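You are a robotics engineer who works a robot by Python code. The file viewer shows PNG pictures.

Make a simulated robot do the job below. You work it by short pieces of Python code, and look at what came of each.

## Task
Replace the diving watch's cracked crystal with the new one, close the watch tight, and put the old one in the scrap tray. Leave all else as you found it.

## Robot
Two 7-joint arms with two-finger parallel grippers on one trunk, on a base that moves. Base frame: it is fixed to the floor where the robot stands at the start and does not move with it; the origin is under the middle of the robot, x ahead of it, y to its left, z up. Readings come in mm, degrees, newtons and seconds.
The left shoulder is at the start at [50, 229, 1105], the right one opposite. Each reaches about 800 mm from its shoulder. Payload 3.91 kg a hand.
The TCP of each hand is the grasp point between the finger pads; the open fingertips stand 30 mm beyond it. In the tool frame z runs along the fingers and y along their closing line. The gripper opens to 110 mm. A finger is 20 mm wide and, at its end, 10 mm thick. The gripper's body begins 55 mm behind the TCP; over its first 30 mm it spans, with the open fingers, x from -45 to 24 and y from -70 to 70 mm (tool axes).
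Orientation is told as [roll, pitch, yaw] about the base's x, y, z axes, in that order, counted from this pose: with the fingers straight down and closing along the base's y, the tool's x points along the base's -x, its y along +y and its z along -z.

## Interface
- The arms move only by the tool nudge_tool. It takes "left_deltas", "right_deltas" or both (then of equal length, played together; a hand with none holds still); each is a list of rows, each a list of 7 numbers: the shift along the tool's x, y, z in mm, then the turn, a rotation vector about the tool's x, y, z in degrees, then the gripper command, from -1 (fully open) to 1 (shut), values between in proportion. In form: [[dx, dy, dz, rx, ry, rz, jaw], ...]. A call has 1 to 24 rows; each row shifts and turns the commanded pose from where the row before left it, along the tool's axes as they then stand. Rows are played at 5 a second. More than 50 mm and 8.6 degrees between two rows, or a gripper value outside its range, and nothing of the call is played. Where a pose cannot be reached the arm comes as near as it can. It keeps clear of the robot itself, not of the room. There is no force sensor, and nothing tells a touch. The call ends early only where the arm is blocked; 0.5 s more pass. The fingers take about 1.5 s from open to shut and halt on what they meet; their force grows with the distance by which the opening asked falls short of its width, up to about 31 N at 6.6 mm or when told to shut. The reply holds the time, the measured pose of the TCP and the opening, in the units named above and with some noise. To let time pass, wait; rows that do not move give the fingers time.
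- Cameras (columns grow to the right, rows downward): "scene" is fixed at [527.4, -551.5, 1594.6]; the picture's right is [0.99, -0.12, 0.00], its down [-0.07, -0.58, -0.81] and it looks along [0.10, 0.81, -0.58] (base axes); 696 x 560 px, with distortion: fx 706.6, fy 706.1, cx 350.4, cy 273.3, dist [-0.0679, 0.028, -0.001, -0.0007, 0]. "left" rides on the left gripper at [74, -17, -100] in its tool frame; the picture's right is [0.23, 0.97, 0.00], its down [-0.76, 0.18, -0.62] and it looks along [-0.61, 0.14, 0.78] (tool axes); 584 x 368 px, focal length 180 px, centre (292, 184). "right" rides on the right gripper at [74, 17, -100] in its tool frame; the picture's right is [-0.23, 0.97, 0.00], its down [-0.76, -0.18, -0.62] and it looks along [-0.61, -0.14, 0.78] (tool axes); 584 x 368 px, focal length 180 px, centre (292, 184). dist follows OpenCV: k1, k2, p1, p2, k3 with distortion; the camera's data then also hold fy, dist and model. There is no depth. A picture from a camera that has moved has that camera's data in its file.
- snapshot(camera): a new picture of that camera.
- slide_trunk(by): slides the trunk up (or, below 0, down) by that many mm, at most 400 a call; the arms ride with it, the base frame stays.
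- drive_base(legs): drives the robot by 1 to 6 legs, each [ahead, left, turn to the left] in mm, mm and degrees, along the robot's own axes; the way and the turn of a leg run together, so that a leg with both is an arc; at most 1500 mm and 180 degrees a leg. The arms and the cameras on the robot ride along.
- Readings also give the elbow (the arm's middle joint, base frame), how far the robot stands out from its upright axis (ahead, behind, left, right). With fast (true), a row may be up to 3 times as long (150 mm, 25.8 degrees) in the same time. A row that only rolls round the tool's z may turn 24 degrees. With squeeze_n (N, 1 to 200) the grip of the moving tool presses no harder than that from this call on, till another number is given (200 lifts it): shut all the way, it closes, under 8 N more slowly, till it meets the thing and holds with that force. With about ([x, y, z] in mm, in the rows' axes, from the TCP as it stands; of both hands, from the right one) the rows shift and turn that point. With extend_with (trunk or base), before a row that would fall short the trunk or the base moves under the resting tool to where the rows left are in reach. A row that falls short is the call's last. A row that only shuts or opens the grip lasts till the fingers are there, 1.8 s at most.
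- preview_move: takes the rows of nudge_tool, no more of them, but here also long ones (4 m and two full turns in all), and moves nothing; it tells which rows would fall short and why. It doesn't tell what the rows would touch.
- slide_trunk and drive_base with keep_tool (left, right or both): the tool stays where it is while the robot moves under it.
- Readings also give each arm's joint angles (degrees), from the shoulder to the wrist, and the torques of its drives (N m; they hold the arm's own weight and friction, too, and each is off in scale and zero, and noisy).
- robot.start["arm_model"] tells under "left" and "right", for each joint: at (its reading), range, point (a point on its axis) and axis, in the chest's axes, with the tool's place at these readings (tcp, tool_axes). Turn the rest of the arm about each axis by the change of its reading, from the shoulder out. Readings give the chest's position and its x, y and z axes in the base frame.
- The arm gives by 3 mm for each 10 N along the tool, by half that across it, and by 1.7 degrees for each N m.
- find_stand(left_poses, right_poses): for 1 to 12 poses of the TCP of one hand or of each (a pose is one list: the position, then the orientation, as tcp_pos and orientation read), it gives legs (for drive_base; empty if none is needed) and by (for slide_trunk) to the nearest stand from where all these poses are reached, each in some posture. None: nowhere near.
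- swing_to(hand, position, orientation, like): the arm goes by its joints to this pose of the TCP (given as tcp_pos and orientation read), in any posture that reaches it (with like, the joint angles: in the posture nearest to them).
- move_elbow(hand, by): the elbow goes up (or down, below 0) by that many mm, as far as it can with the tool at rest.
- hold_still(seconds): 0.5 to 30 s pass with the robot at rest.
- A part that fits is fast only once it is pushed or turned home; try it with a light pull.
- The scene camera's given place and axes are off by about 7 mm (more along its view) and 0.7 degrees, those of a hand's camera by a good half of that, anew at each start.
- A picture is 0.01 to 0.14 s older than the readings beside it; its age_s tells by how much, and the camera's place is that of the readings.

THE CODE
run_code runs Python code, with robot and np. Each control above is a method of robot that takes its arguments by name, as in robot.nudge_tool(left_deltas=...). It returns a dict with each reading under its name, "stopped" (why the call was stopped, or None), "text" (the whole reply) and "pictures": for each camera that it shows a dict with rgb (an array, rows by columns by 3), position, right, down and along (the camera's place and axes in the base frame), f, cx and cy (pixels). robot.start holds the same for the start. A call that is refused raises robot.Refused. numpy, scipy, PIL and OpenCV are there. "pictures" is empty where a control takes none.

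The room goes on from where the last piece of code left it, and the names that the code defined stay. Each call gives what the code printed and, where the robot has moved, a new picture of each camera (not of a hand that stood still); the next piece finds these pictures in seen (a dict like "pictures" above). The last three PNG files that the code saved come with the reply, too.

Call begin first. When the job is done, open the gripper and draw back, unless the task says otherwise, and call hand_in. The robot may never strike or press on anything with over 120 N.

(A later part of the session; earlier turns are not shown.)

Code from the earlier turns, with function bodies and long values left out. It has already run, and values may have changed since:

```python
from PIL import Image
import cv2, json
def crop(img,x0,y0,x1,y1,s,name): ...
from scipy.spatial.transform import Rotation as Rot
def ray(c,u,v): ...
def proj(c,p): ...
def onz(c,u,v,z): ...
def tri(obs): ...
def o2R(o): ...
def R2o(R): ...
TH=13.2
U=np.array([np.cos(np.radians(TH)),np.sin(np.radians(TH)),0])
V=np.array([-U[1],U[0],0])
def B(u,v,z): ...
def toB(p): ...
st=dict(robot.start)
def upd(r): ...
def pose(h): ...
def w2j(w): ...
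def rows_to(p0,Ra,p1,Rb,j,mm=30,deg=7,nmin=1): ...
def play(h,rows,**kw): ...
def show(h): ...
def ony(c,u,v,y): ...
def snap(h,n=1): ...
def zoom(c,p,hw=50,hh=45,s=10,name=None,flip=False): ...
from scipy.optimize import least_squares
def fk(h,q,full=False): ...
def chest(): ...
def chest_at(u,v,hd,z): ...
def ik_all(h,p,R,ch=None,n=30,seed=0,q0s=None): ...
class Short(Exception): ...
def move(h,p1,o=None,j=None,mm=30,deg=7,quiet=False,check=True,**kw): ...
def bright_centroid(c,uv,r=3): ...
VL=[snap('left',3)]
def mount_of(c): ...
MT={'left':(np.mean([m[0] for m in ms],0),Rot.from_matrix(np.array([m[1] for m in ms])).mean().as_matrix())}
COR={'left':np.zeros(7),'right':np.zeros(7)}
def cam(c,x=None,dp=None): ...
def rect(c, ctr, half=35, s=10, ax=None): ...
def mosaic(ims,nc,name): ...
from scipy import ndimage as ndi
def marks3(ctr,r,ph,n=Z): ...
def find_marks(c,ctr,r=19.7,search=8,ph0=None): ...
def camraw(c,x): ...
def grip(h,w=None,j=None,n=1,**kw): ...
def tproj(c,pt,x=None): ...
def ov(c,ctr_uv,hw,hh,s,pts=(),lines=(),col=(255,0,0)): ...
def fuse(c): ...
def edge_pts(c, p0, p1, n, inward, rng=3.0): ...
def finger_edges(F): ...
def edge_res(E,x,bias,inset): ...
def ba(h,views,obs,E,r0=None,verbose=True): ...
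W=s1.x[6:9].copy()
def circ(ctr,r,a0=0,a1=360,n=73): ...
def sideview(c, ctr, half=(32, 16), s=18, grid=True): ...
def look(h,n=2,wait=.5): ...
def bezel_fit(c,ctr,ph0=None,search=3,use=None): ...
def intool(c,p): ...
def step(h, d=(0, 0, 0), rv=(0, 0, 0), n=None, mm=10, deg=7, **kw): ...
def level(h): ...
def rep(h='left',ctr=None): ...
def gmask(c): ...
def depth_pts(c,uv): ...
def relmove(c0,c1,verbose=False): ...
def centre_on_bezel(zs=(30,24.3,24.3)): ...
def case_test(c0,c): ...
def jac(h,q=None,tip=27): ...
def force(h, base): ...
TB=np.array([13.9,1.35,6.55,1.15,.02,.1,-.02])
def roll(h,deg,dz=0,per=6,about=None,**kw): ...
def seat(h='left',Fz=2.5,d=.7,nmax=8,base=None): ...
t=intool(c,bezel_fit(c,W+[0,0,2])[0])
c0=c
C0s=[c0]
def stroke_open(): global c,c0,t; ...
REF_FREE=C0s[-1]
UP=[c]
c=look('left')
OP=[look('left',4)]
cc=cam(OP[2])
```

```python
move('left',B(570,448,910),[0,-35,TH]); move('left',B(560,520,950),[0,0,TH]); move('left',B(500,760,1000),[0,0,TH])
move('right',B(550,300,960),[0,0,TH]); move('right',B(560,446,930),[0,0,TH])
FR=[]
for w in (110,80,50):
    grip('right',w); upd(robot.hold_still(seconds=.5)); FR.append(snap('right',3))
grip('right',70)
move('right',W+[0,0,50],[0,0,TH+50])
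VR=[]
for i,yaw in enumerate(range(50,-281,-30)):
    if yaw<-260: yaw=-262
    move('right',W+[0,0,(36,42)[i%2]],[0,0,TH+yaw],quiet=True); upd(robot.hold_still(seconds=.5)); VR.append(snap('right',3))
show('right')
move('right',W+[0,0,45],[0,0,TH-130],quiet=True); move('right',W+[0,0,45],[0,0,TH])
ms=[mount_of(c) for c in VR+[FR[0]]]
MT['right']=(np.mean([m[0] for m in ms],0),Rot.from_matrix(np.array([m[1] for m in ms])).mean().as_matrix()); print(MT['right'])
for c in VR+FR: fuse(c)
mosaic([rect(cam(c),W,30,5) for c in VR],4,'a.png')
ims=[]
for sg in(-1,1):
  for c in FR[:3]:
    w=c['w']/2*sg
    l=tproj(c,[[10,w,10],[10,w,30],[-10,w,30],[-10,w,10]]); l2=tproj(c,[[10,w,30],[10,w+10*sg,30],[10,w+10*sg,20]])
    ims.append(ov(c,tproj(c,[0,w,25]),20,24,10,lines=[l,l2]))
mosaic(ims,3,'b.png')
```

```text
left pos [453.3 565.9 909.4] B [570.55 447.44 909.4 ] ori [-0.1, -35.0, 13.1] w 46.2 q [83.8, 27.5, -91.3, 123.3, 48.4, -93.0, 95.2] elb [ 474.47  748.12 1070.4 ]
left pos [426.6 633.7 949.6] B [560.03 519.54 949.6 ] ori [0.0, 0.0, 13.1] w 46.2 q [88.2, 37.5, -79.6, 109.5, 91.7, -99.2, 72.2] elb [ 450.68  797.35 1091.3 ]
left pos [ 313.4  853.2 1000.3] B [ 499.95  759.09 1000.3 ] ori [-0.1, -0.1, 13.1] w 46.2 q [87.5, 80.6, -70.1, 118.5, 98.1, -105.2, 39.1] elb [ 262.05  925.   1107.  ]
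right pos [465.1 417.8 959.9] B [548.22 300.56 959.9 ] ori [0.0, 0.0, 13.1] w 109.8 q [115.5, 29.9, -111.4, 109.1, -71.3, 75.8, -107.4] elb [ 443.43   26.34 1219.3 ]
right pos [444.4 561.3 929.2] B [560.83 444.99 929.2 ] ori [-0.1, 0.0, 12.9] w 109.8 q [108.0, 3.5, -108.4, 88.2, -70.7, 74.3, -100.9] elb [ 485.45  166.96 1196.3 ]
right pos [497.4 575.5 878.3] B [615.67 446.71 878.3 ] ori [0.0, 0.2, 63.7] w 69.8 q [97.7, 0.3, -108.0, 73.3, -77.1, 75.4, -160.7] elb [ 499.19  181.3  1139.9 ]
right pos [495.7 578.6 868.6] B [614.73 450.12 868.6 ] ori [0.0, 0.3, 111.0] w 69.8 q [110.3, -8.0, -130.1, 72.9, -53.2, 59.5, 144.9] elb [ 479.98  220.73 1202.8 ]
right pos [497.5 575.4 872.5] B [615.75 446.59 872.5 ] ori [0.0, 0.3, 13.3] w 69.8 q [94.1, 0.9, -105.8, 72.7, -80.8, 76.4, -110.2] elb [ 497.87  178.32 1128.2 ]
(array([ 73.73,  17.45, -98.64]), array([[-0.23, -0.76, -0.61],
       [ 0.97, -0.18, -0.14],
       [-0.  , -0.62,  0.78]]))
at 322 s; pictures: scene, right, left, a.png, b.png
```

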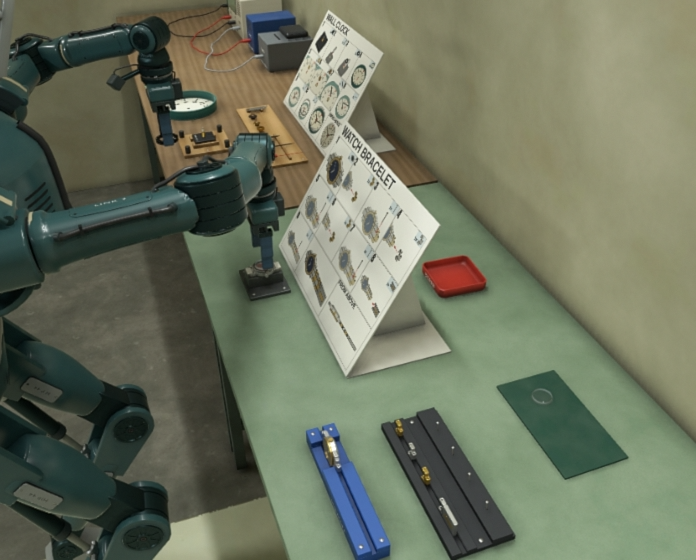

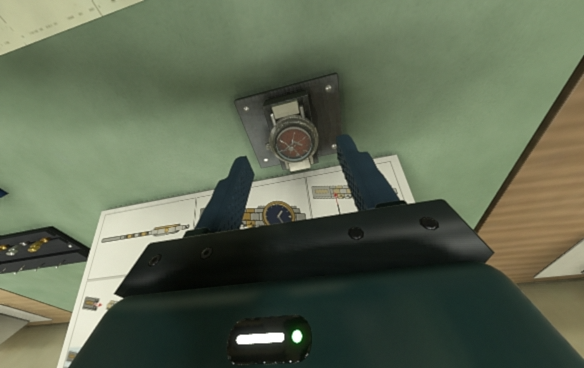

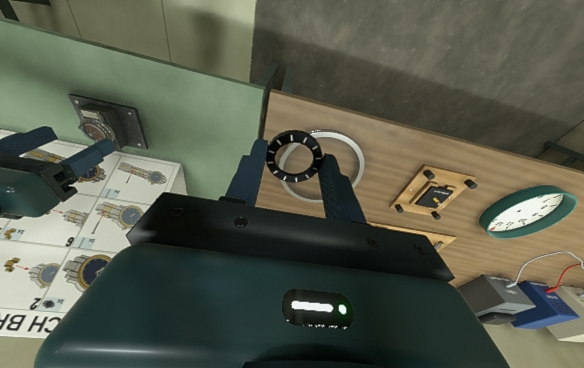

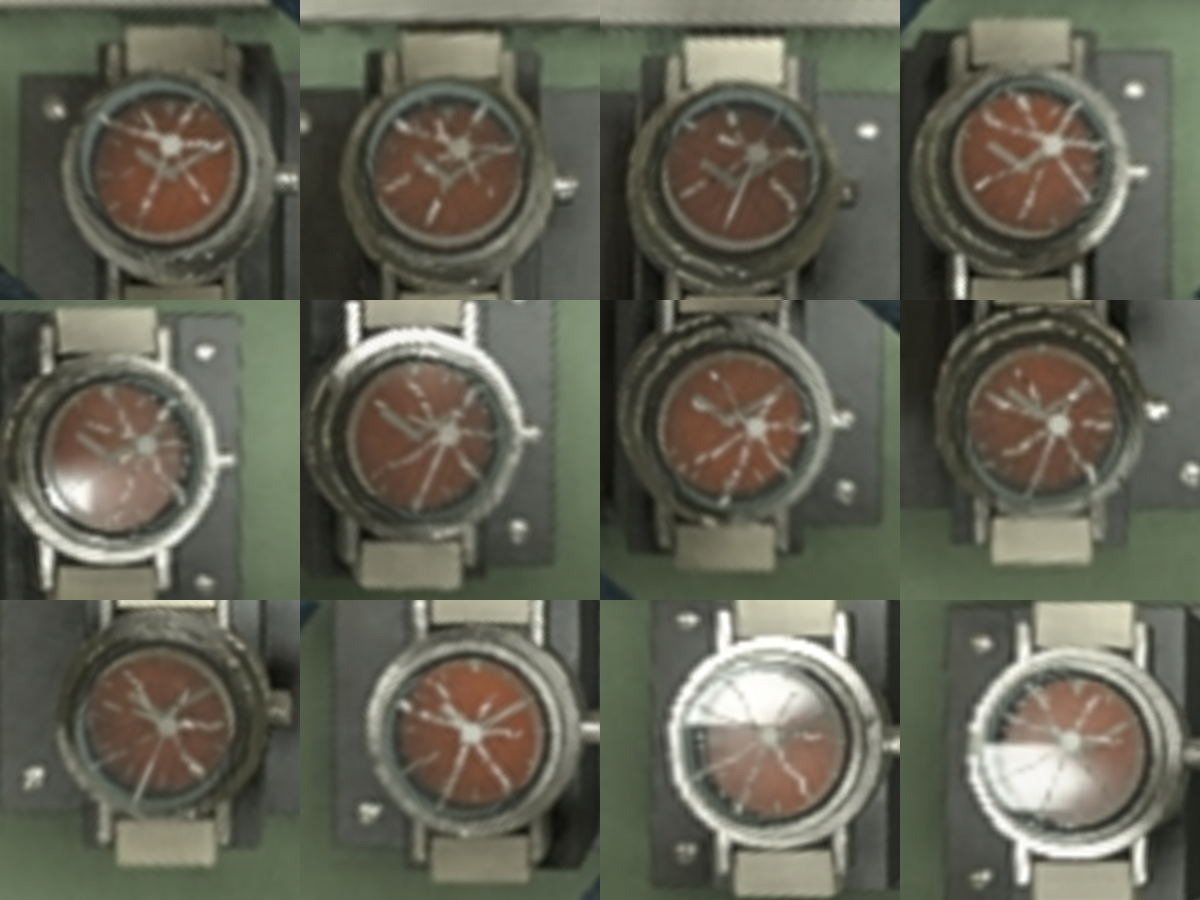

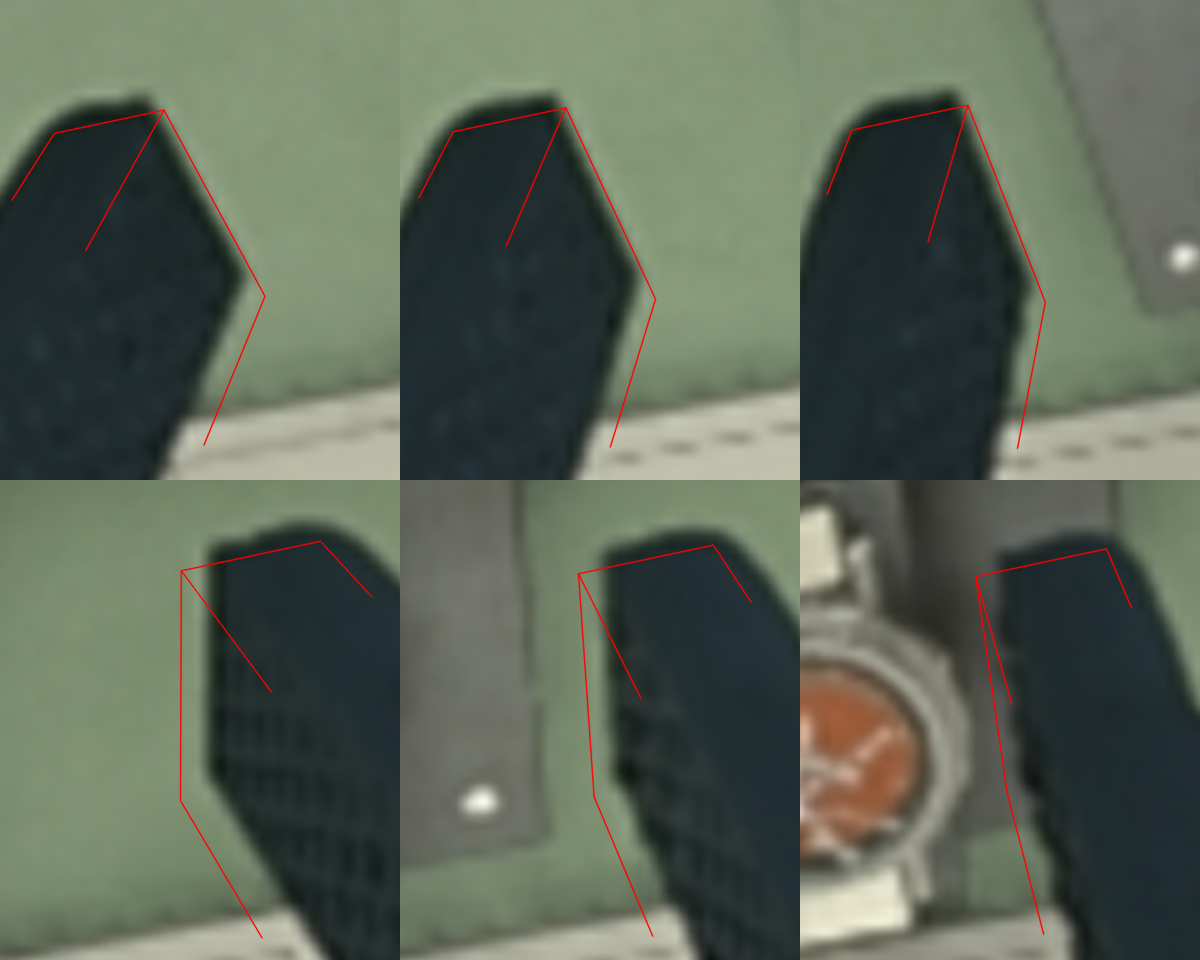

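```python
def unrect(c,ctr,half,s,x,y):
    P=ctr-((y+.5)/s-half)*U-((x+.5)/s-half)*V; return proj(c,P)
crk=[(170,145),(461-300,147),(757-600,153),(1053-900,146),(146,444-300),(448-300,434-300),(756-600,427-300),(1058-900,425-300),(165,724-600),(469-300,733-600),(768-600,735-600),(1070-900,741-600)]
COR['right']=np.zeros(7)
ocr=[unrect(cam(c),W,30,5,*xy) for c,xy in zip(VR,crk)]
# screws from the left camera
SC0=[W+B(a,b,-37) for a in(-29,29) for b in(-39,39)]
c=OP[0]; Image.fromarray(rect(cam(VL[0]),W-[0,0,37],60,6)).save('a.png')
def fit_right(E):
    n=len(VR)
    def res(y):
        x=np.r_[y[:6],0]; dp=y[11:].reshape(n,3)
        r=[(proj(cam(c,x,np.r_[d,0,0,0]),y[6:9])-o)/.25 for c,o,d in zip(VR,ocr,dp)]
        r+=[dp.ravel()/.45,y[:3]/4,y[3:6]/.5,[(y[9]-.6)/.3,y[10]/.15],edge_res(E,x,y[9],y[10])/.25]
        return np.concatenate(r)
    s=least_squares(res,np.r_[COR['right'][:6],W,.6,0,np.zeros(3*n)],loss='soft_l1',f_scale=2)
    sd=np.sqrt(np.diag(np.linalg.inv(s.jac.T@s.jac))); print('x',s.x[:6],'crack',toB(s.x[6:9]-W),'bias',s.x[9:11],'sd',sd[:11],'dp',s.x[11:].std(), 'edge',edge_res(E,np.r_[s.x[:6],0],*s.x[9:11]).std()); return s
COR['right']=np.array([-1,0,2.,0,0,0,0])
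for it in range(3):
    ER=finger_edges([(FR[0],(-1,1)),(FR[1],(-1,1)),(FR[2],(-1,))]); s=fit_right(ER); COR['right']=np.r_[s.x[:6],0]
CRK=s.x[6:9].copy(); DPR=s.x[11:].reshape(-1,3)
mosaic([rect(cam(c,None,np.r_[d,0,0,0]),W-[0,0,1],25,6) for c,d in zip(VR,DPR)],4,'a.png')
ims=[]
for sg in(-1,1):
  for c in FR[:3]:
    w=c['w']/2*sg
    l=tproj(c,[[10,w,10],[10,w,30],[-10,w,30],[-10,w,10]]); l2=tproj(c,[[10,w,30],[10,w+10*sg,30],[10,w+10*sg,20]])
    ims.append(ov(c,tproj(c,[0,w,25]),20,24,10,lines=[l,l2]))
mosaic(ims,3,'b.png')
```

```text
x [-2.33  0.5   2.26 -0.42 -0.38 -0.13] crack [ 2.25 -2.11 -0.19] bias [0.63 0.11] sd [1.   0.67 0.67 0.45 0.26 0.1  0.17 0.16 0.45 0.12 0.13] dp 0.3120751777388498 edge 0.17909224922509726
x [-2.64  0.33  1.73 -0.29 -0.36 -0.09] crack [ 2.25 -2.11  0.2 ] bias [0.83 0.05] sd [0.96 0.7  0.64 0.43 0.27 0.1  0.17 0.16 0.44 0.11 0.13] dp 0.3140957246813634 edge 0.11671851543244102
x [-2.64  0.33  1.73 -0.29 -0.36 -0.09] crack [ 2.25 -2.11  0.21] bias [0.83 0.06] sd [0.97 0.71 0.64 0.43 0.27 0.1  0.17 0.16 0.44 0.11 0.13] dp 0.3140000566612814 edge 0.11842441472409908
at 322 s; pictures: a.png, b.png
```

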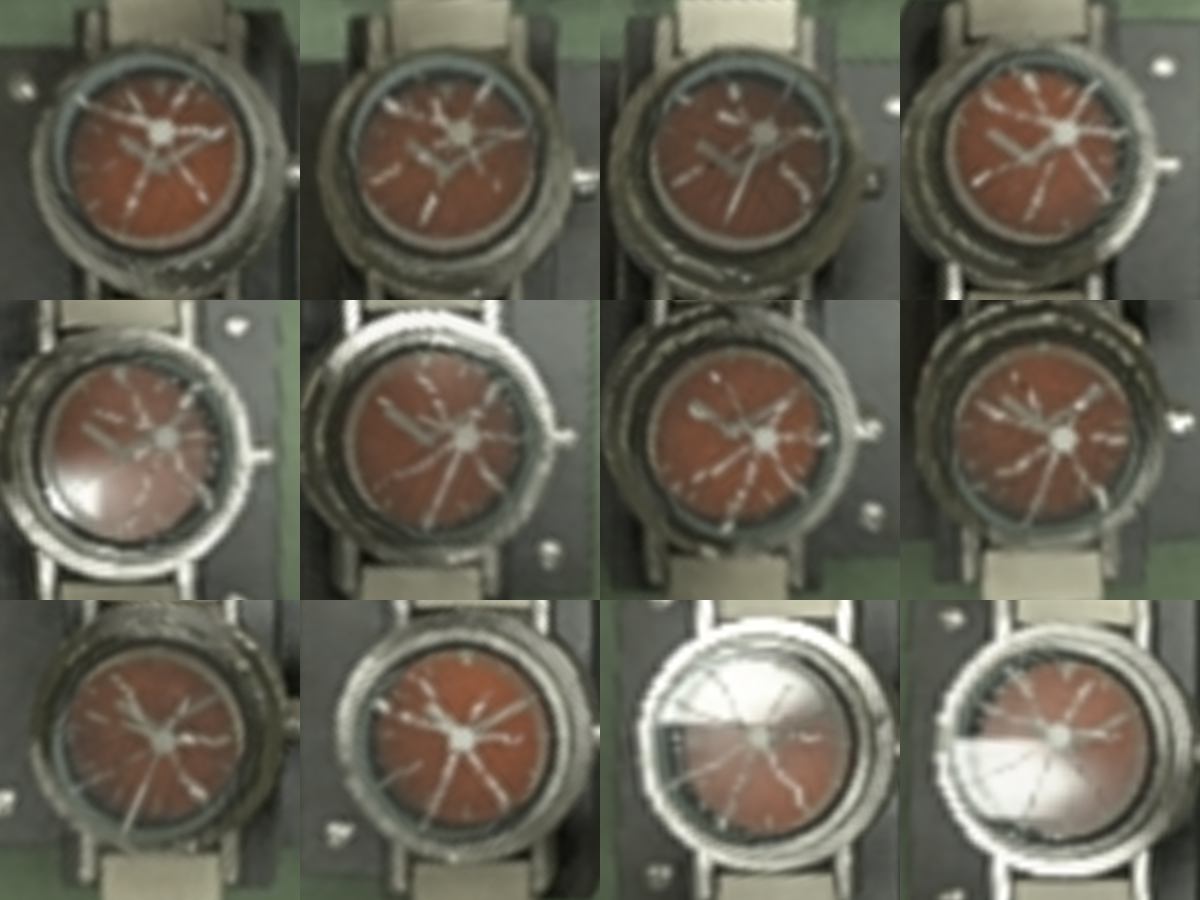

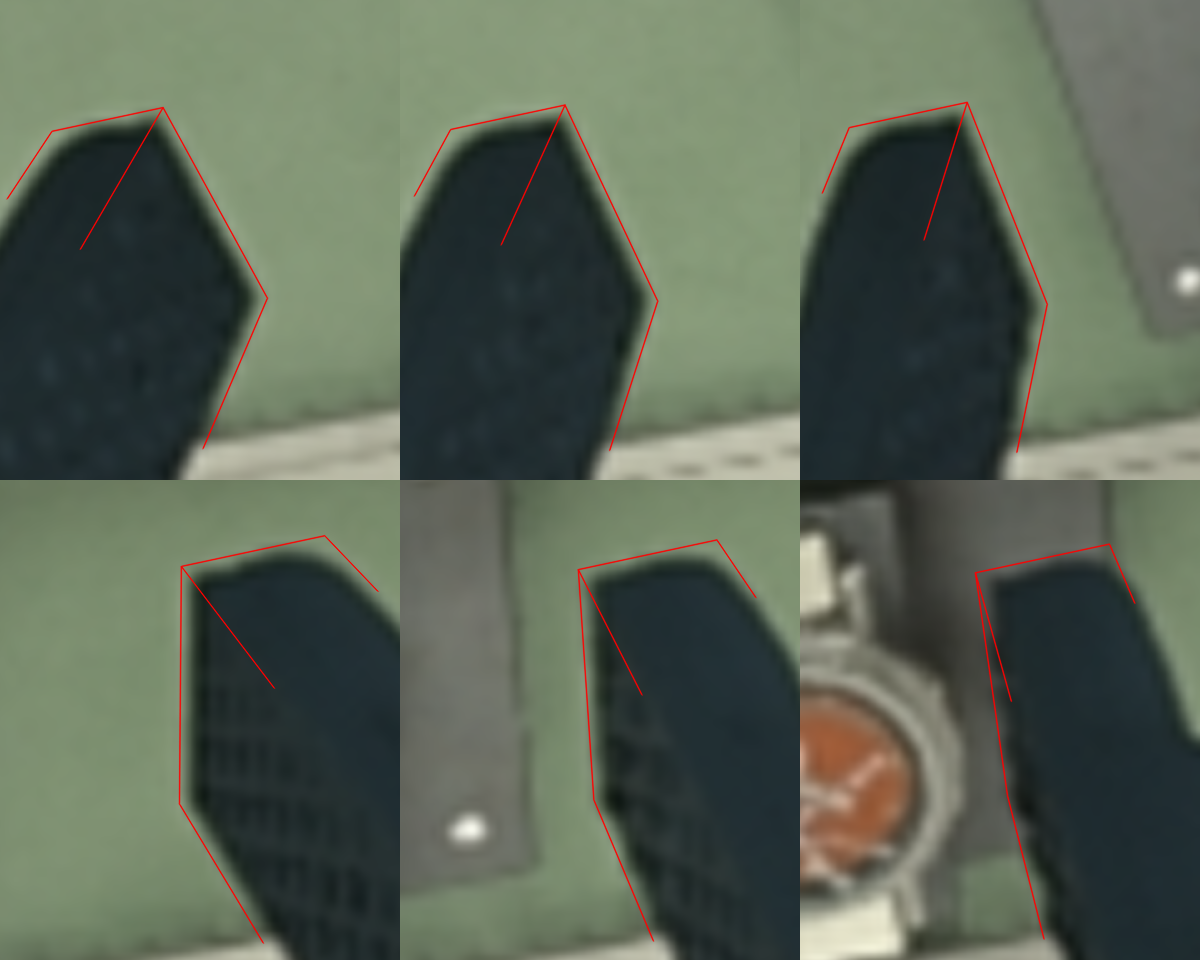

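```python
ims=[];
for z in (826,824,822,820,818.5,817):
    ctr=np.array([W[0],W[1],z]); m=np.mean([rect(cam(c,None,np.r_[d,0,0,0]),ctr,25,9).astype(float) for c,d in zip(VR[:10],DPR)],0)
    im=np.clip((m-30)*1.7,0,255).astype(np.uint8).copy(); cv2.putText(im,str(z),(5,20),0,.7,(255,255,0),2); cv2.drawMarker(im,(225,225),(0,255,255),cv2.MARKER_CROSS,12); 
    for r in(15.5,19.5): 
        for a in range(0,360,45): cv2.circle(im,(int(225+9*r*np.cos(np.radians(a))),int(225+9*r*np.sin(np.radians(a)))),2,(255,0,0),-1)
    ims.append(im)
mosaic(ims,3,'a.png')
# centre from symmetry of opposite views (dark ring round the crystal)
ctr=np.array([W[0],W[1],822.]); m=np.mean([rect(cam(c,None,np.r_[d,0,0,0]),ctr,25,10).astype(float) for c,d in zip(VR,DPR)],0)
red=ndi.gaussian_filter(m[...,0]-m[...,1],2); P_=[]
for a in np.radians(np.arange(0,360,10)):
    rr=np.arange(11,18,.05); I=ndi.map_coordinates(red,[249.5-10*rr*np.cos(a),249.5-10*rr*np.sin(a)],order=1); k=np.argmin(np.gradient(ndi.gaussian_filter1d(I,8))); P_.append((rr[k]*np.cos(a),rr[k]*np.sin(a)))
P_=np.array(P_); s=least_squares(lambda y:np.hypot(*(P_-y[:2]).T)-y[2],[0,0,15],loss='cauchy',f_scale=.3); print(s.x,s.fun.std())
```

```text
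[ 0.55  0.75 13.86] 0.14860241438778823
at 322 s; pictures: a.png
```

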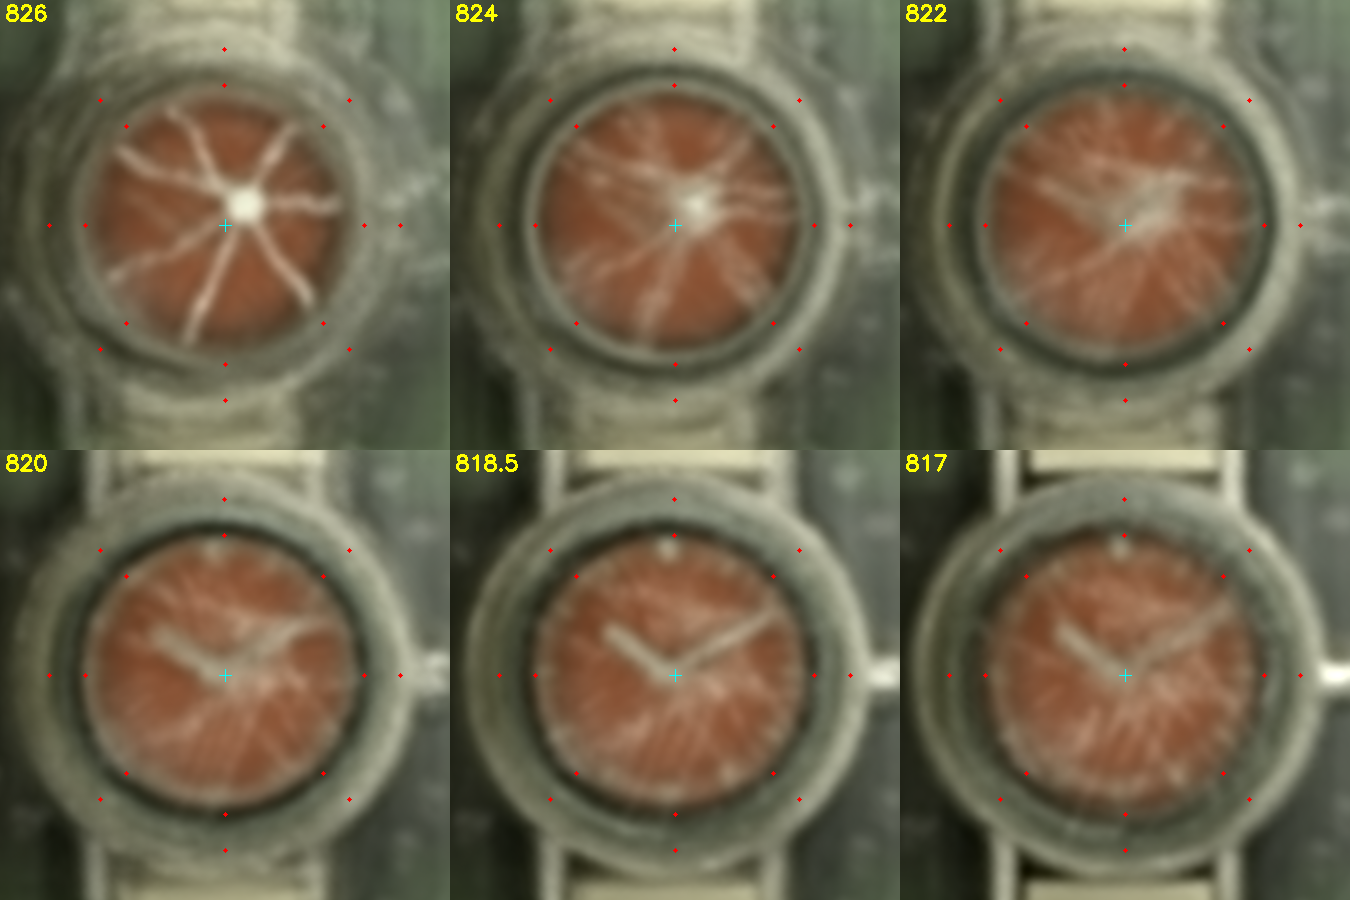

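```python
CW=np.array([*(W+B(.45,.65,0))[:2],822.5])   # seat centre, neck top
def blob(c,p,z):
    cc=cam(c); im=rect(cc,np.array([p[0],p[1],z]),6,10).astype(float); g=ndi.gaussian_filter(im[...,1]+im[...,2],10)
    g[:25]=0;g[-25:]=0;g[:,:25]=0;g[:,-25:]=0
    y,x=np.unravel_index(g.argmax(),g.shape); return np.array([p[0],p[1],z])-((y+.5)/10-6)*U-((x+.5)/10-6)*V
def cry_in_tool(c):
    k=blob(c,CRK,CRK[2]); return intool(c,k-CRK+CW)
grip('right',37)
c=look('right'); print(cry_in_tool(c),st['right_orientation'],st['right_width'])
step('right',c['tR']@(cry_in_tool(c)-[0,0,37]),level('right'),n=2)
for i in range(3):
    c=look('right',3); t=cry_in_tool(c); print(t,st['right_orientation'],st['right_joint torques'])
    if np.hypot(*t[:2])<.4: break
    step('right',c['tR']@np.array([t[0],t[1],0])*.7)
def tcirc(ctr,r,n=49):
    a=np.linspace(0,2*np.pi,n); return np.asarray(ctr,float)+r*np.stack([np.cos(a),np.sin(a),0*a],1)
Image.fromarray(ov(c,tproj(c,[0,0,30]),45,36,12,lines=[tproj(c,tcirc(t,19.7)),tproj(c,tcirc(t-[0,0,3.5],16))])[::-1,::-1].copy()).save('a.png')
```

```text
[ 0.93  2.16 50.66] [0.0, 0.3, 13.3] 36.9
[-0.03 -0.94 37.16] [-0.2, 0.0, 13.3] [13.45, 0.41, 5.59, -1.81, 0.18, 0.07, 0.06]
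[-0.06 -1.17 37.25] [-0.2, -0.1, 13.3] [13.22, 0.36, 5.48, -1.9, 0.19, 0.08, 0.08]
[ 0.03 -0.22 36.73] [-0.2, -0.1, 13.3] [13.4, 0.44, 5.5, -1.97, 0.17, 0.09, 0.07]
at 327 s; pictures: scene, right, a.png
```

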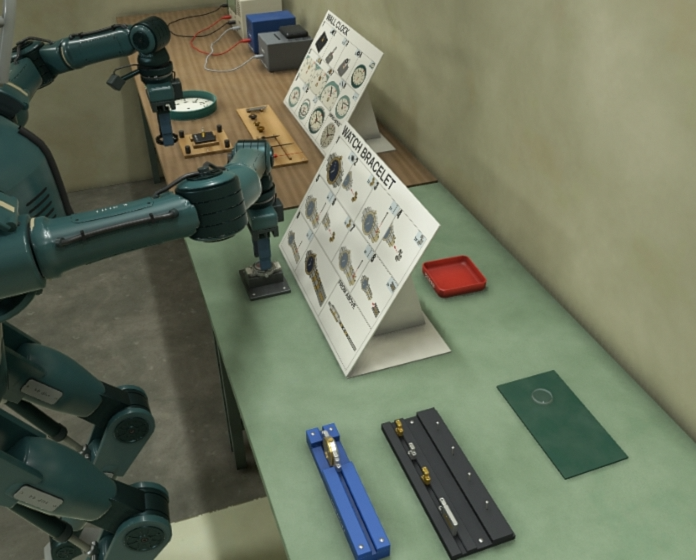

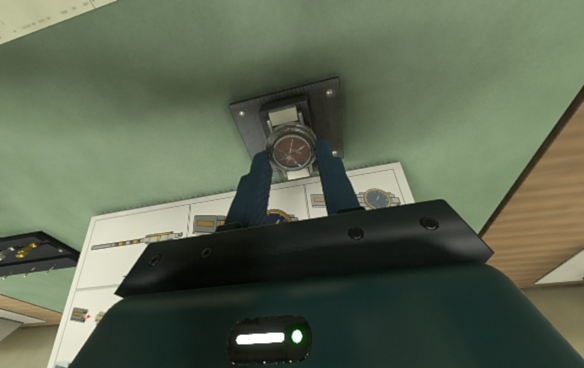

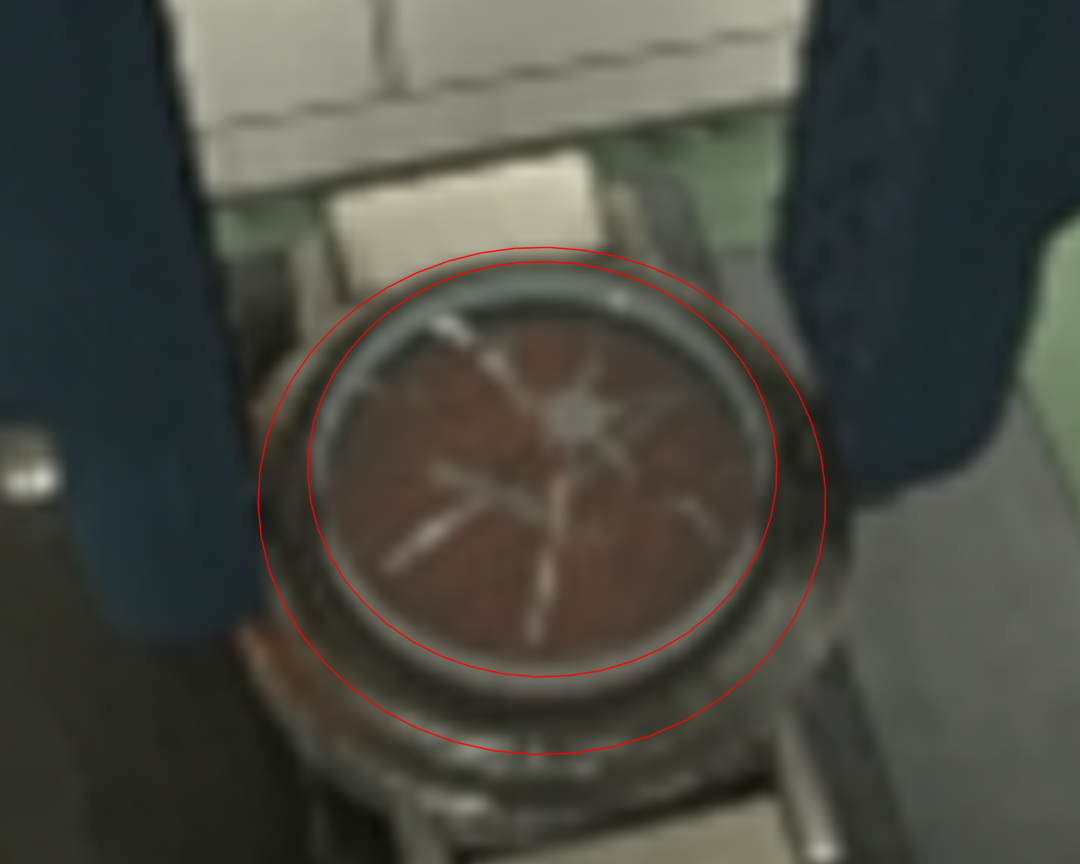

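```python
TBR=np.array([13.38,.41,5.52,-1.9,.18,.08,.07]); cr0=c; DN=[]
grip('right',35)
step('right',[0,0,-4],n=3)
for i in range(8):
    c=look('right',3); DN.append(c); F=force('right',TBR); print(relmove(cr0,c)[0],cry_in_tool(c),'F',F,'z',c['tp'][2].round(2),c['w'])
    if F[2]>2.5: break
    step('right',[0,0,-.8])
```

```text
[-0.22 -0.44 -4.38] [-0.39  0.18 32.91] F [-0.03  0.   -0.1 ] z 855.41 34.7
[-0.14 -0.62 -5.27] [-0.17  0.71 31.58] F [ 0.06 -0.22  0.06] z 854.08 34.7
[-0.14 -0.48 -5.24] [-0.07  0.8  31.63] F [-0.   -0.14  0.04] z 854.14 34.7
[-0.15 -0.49 -6.54] [ 0.04  0.53 30.24] F [ 0.08 -0.19  0.12] z 852.74 34.7
[-0.59 -1.16 -7.13] [-0.86  0.79 30.28] F [0.12 0.2  0.76] z 852.78 34.7
[-0.59 -1.23 -7.13] [-0.93  0.8  30.3 ] F [-0.01  0.28  0.43] z 852.8 34.7
[-0.59 -1.22 -7.27] [-0.98  0.86 30.19] F [ 0.05 -0.16  2.32] z 852.69 34.7
[-0.59 -1.23 -7.36] [-3.59  4.32 30.19] F [-0.27 -0.43  4.47] z 852.68 34.7
at 335 s; pictures: scene, right
```

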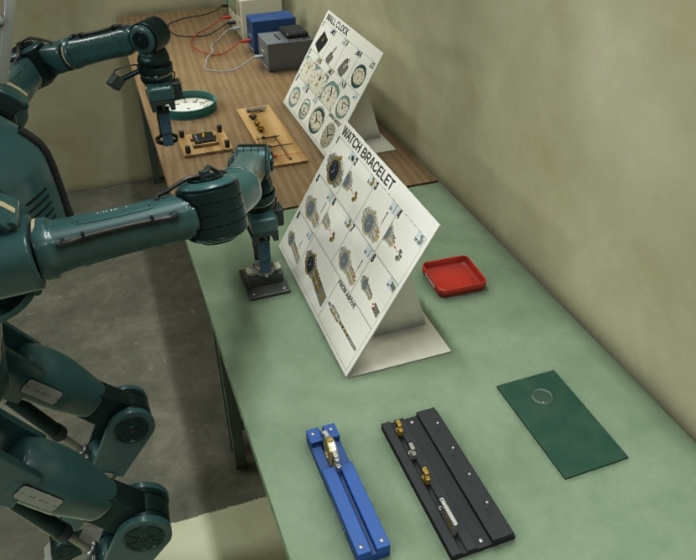

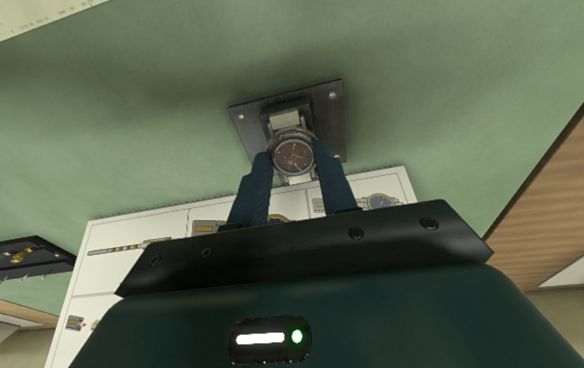

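```python
TOUCH=DN[4]; OFF=relmove(cr0,TOUCH)[0]
goal=np.array([0.,-.3,OFF[2]+.5])
step('right',[0,0,2.0],n=2)
for i in range(6):
    c=look('right',3); m=relmove(cr0,c)[0]; e=goal-m; print(m,e,force('right',TBR))
    if np.abs(e[:2]).max()<.4 and abs(e[2])<.35: break
    step('right',B(*e)*.7)
pre=c
grip('right',j=1,squeeze_n=10); c=look('right',4); OLDG=c; print('w',st['right_width'],relmove(cr0,c)[0],force('right',TBR))
mosaic([ov(x,tproj(x,[0,0,30]),36,36,9)[::-1,::-1] for x in (pre,c)],2,'a.png')
```

```text
[-0.58 -1.24 -7.29] [0.58 0.94 0.66] [-0.09 -0.15  2.71]
[ 0.68 -0.67 -7.2 ] [-0.68  0.37  0.58] [-0.04 -0.41  0.14]
[ 0.06  0.65 -7.29] [-0.06 -0.95  0.67] [ 0.02 -0.17  0.23]
[-0.31 -0.25 -6.3 ] [ 0.31 -0.05 -0.32] [-0.17 -0.11  0.34]
w 29.9 [-0.22 -0.2  -6.3 ] [-0.02 -0.18  0.04]
at 340 s; pictures: scene, right, a.png
```

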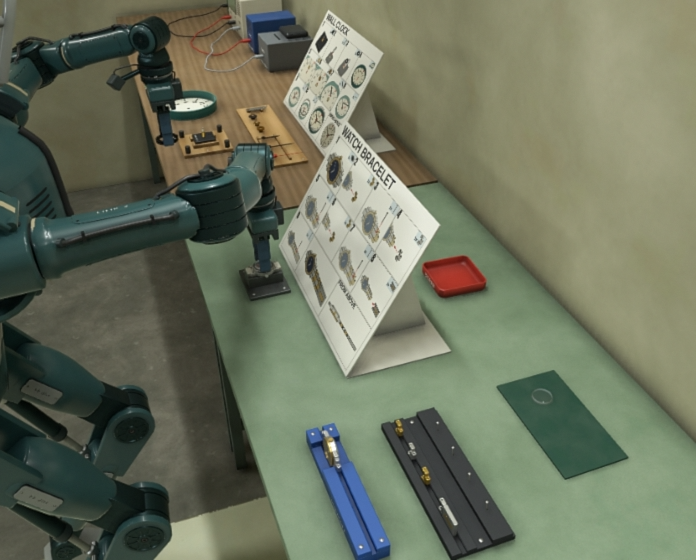

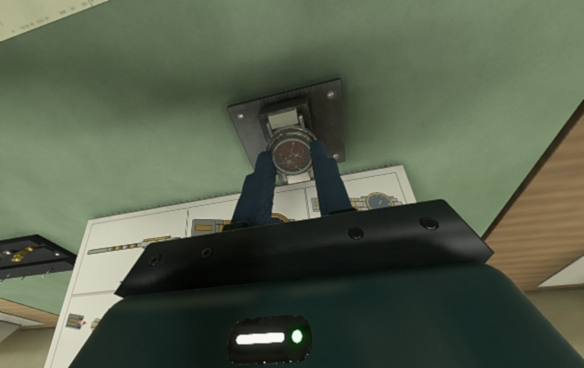

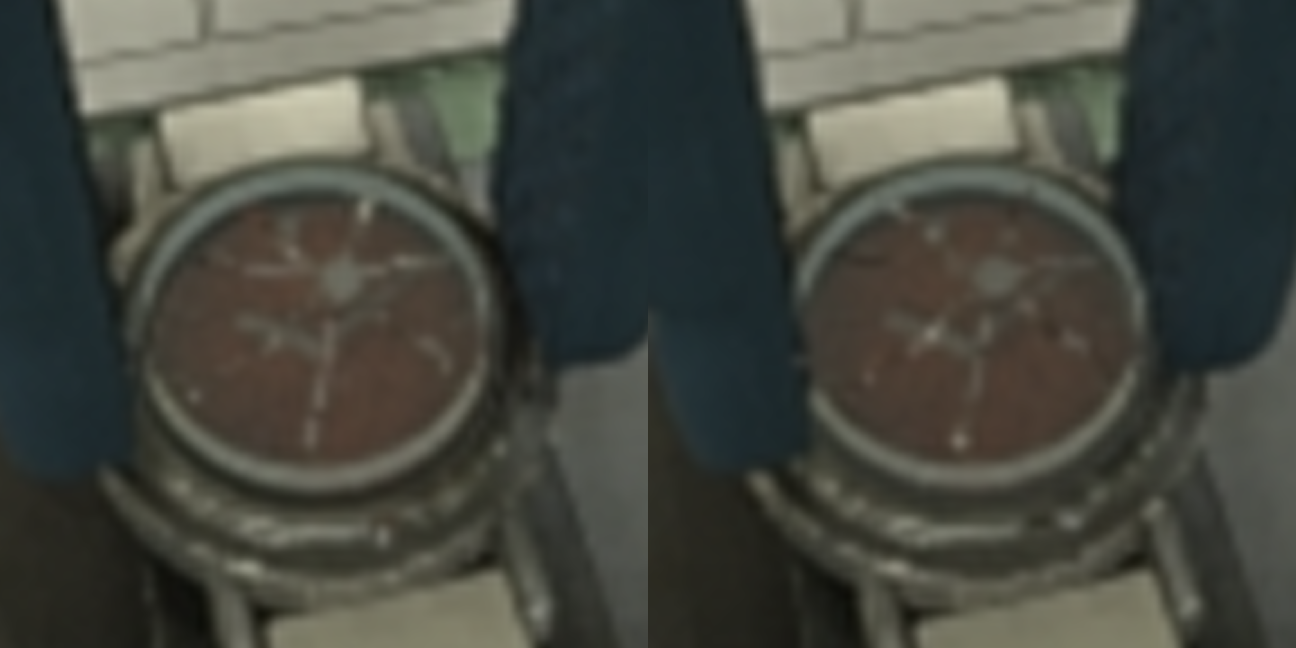

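```python
UPR=[]
for d in (2.5,4,10,25):
    step('right',[0,0,d],mm=1.5 if d<20 else 5); c=look('right',3); UPR.append(c); print(relmove(cr0,c)[0],st['right_width'],force('right',TBR))
mosaic([ov(x,tproj(x,[0,0,30])-[0,12],40,45,7)[::-1,::-1] for x in UPR],2,'a.png')
```

```text
[-0.16 -0.17 -4.1 ] 29.9 [-0.07 -0.03  0.52]
[-0.4  -0.76  0.18] 29.9 [ 0.07 -0.29  0.3 ]
[-0.63 -0.64  9.98] 29.9 [ 0.   -0.04  0.14]
[-0.34 -0.81 35.33] 29.9 [-0.06  0.12  0.46]
at 347 s; pictures: scene, right, a.png
```

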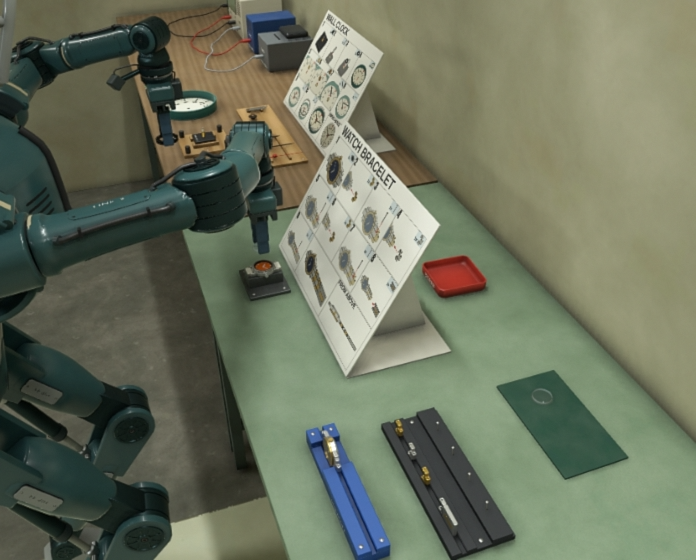

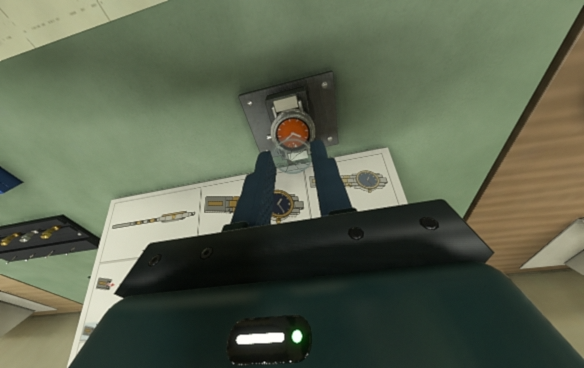

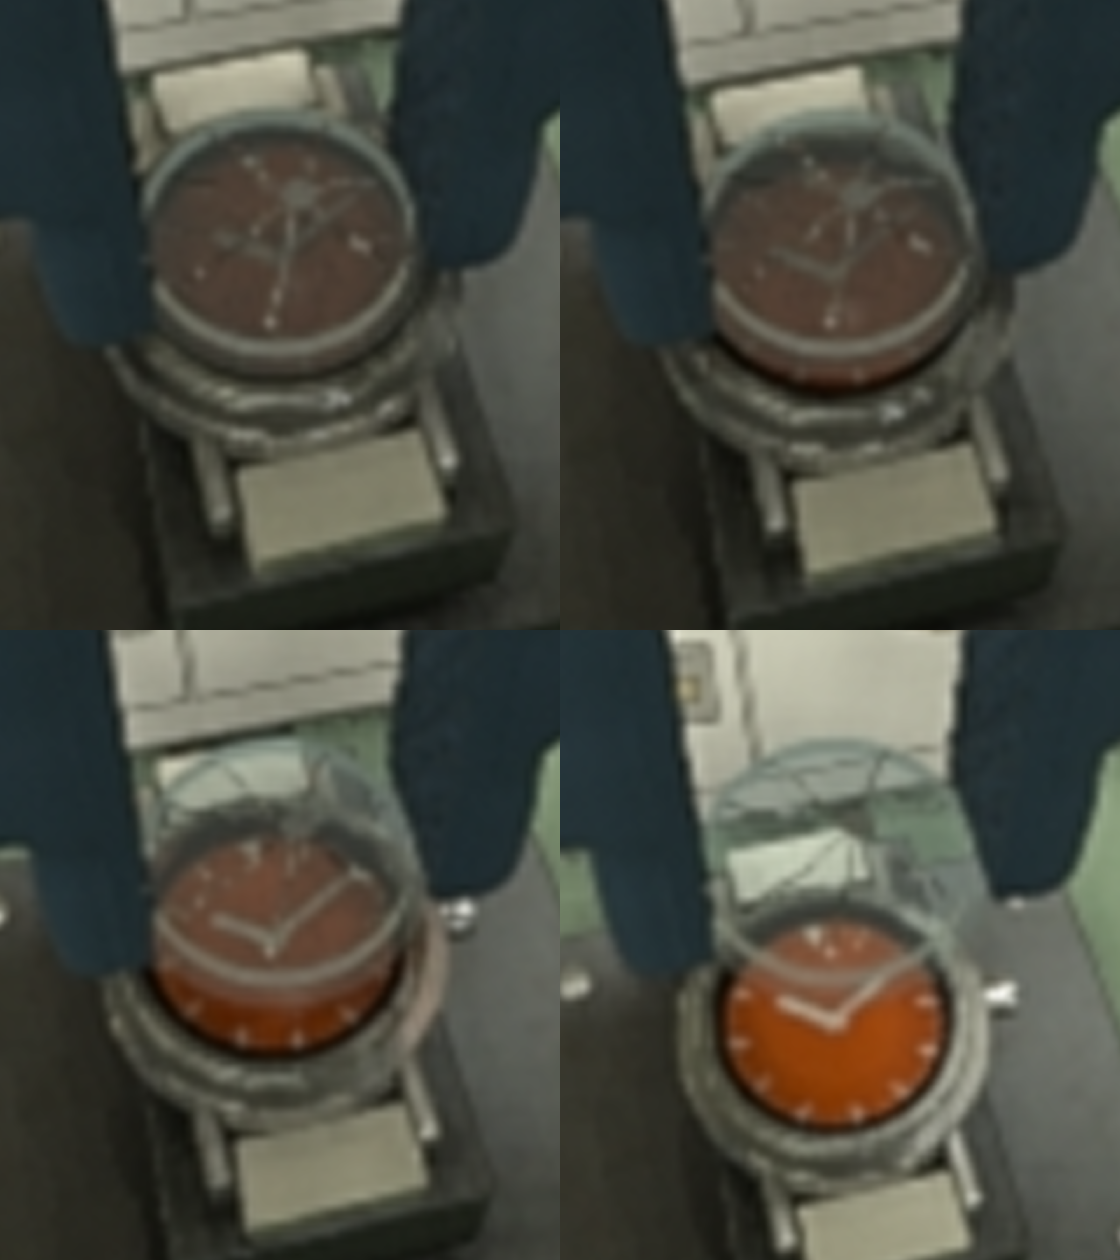

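```python
move('right',B(648,448,872),[0,0,TH]); EM=[look('right',4)]
move('right',B(610,448,895),[0,-30,TH]); move('right',B(622,448,882),[0,-30,TH]); EM.append(look('right',4))
move('right',B(580,448,885),[0,-45,TH]); move('right',B(595,448,876),[0,-52,TH]); EM.append(look('right',4))
cc=cam(EM[2]); print(toB(cc['position']))
Image.fromarray(sideview(cc,CW-[0,0,4],(30,18))).save('a.png')
Image.fromarray(rect(cam(EM[0]),CW,28,16)).save('b.png'); zoom(cam(EM[1]),CW,45,35,12,'c.png',True)
move('right',B(575,448,900),[0,-30,TH]); move('right',B(560,400,940),[0,0,TH])
```

```text
right pos [529.  585.3 872.7] B [648.68 449.04 872.7 ] ori [0.0, 0.5, 13.3] w 29.9 q [93.3, -1.9, -104.4, 62.8, -79.8, 78.9, -117.1] elb [ 498.92  194.61 1118.9 ]
right pos [490.8 574.4 894.9] B [609.   447.15 894.9 ] ori [0.3, -29.9, 12.7] w 29.9 q [105.7, 1.8, -114.3, 97.5, -108.7, 68.1, -77.4] elb [ 490.69  173.95 1181.1 ]
right pos [502.1 577.4 881.2] B [620.68 447.49 881.2 ] ori [-0.6, -30.3, 13.8] w 29.9 q [103.9, 0.9, -115.6, 94.6, -109.9, 66.8, -79.1] elb [ 494.38  175.24 1170.2 ]
right pos [463.2 569.9 884.6] B [581.1  449.07 884.6 ] ori [0.2, -44.9, 12.8] w 29.9 q [106.4, -3.2, -119.6, 107.7, -126.8, 75.6, -56.5] elb [ 487.88  198.33 1182.7 ]
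right pos [478.1 572.2 875.7] B [596.13 447.91 875.7 ] ori [-0.2, -52.3, 13.1] w 29.9 q [104.9, -5.9, -123.8, 106.3, -134.7, 78.3, -51.4] elb [ 487.61  211.65 1171.  ]
[474.44 466.92 879.38]
right pos [456.  567.5 899.8] B [573.54 448.38 899.8 ] ori [0.8, -29.8, 12.9] w 29.9 q [107.3, 1.8, -113.2, 104.5, -109.3, 70.4, -71.5] elb [ 485.87  173.13 1191.7 ]
right pos [451.9 517.8 941.3] B [558.2  400.93 941.3 ] ori [-0.3, 0.1, 13.5] w 29.9 q [105.2, 12.8, -103.0, 95.5, -75.8, 79.8, -100.9] elb [ 486.2   112.34 1180.2 ]
at 356 s; pictures: scene, right, a.png, b.png, c.png
```

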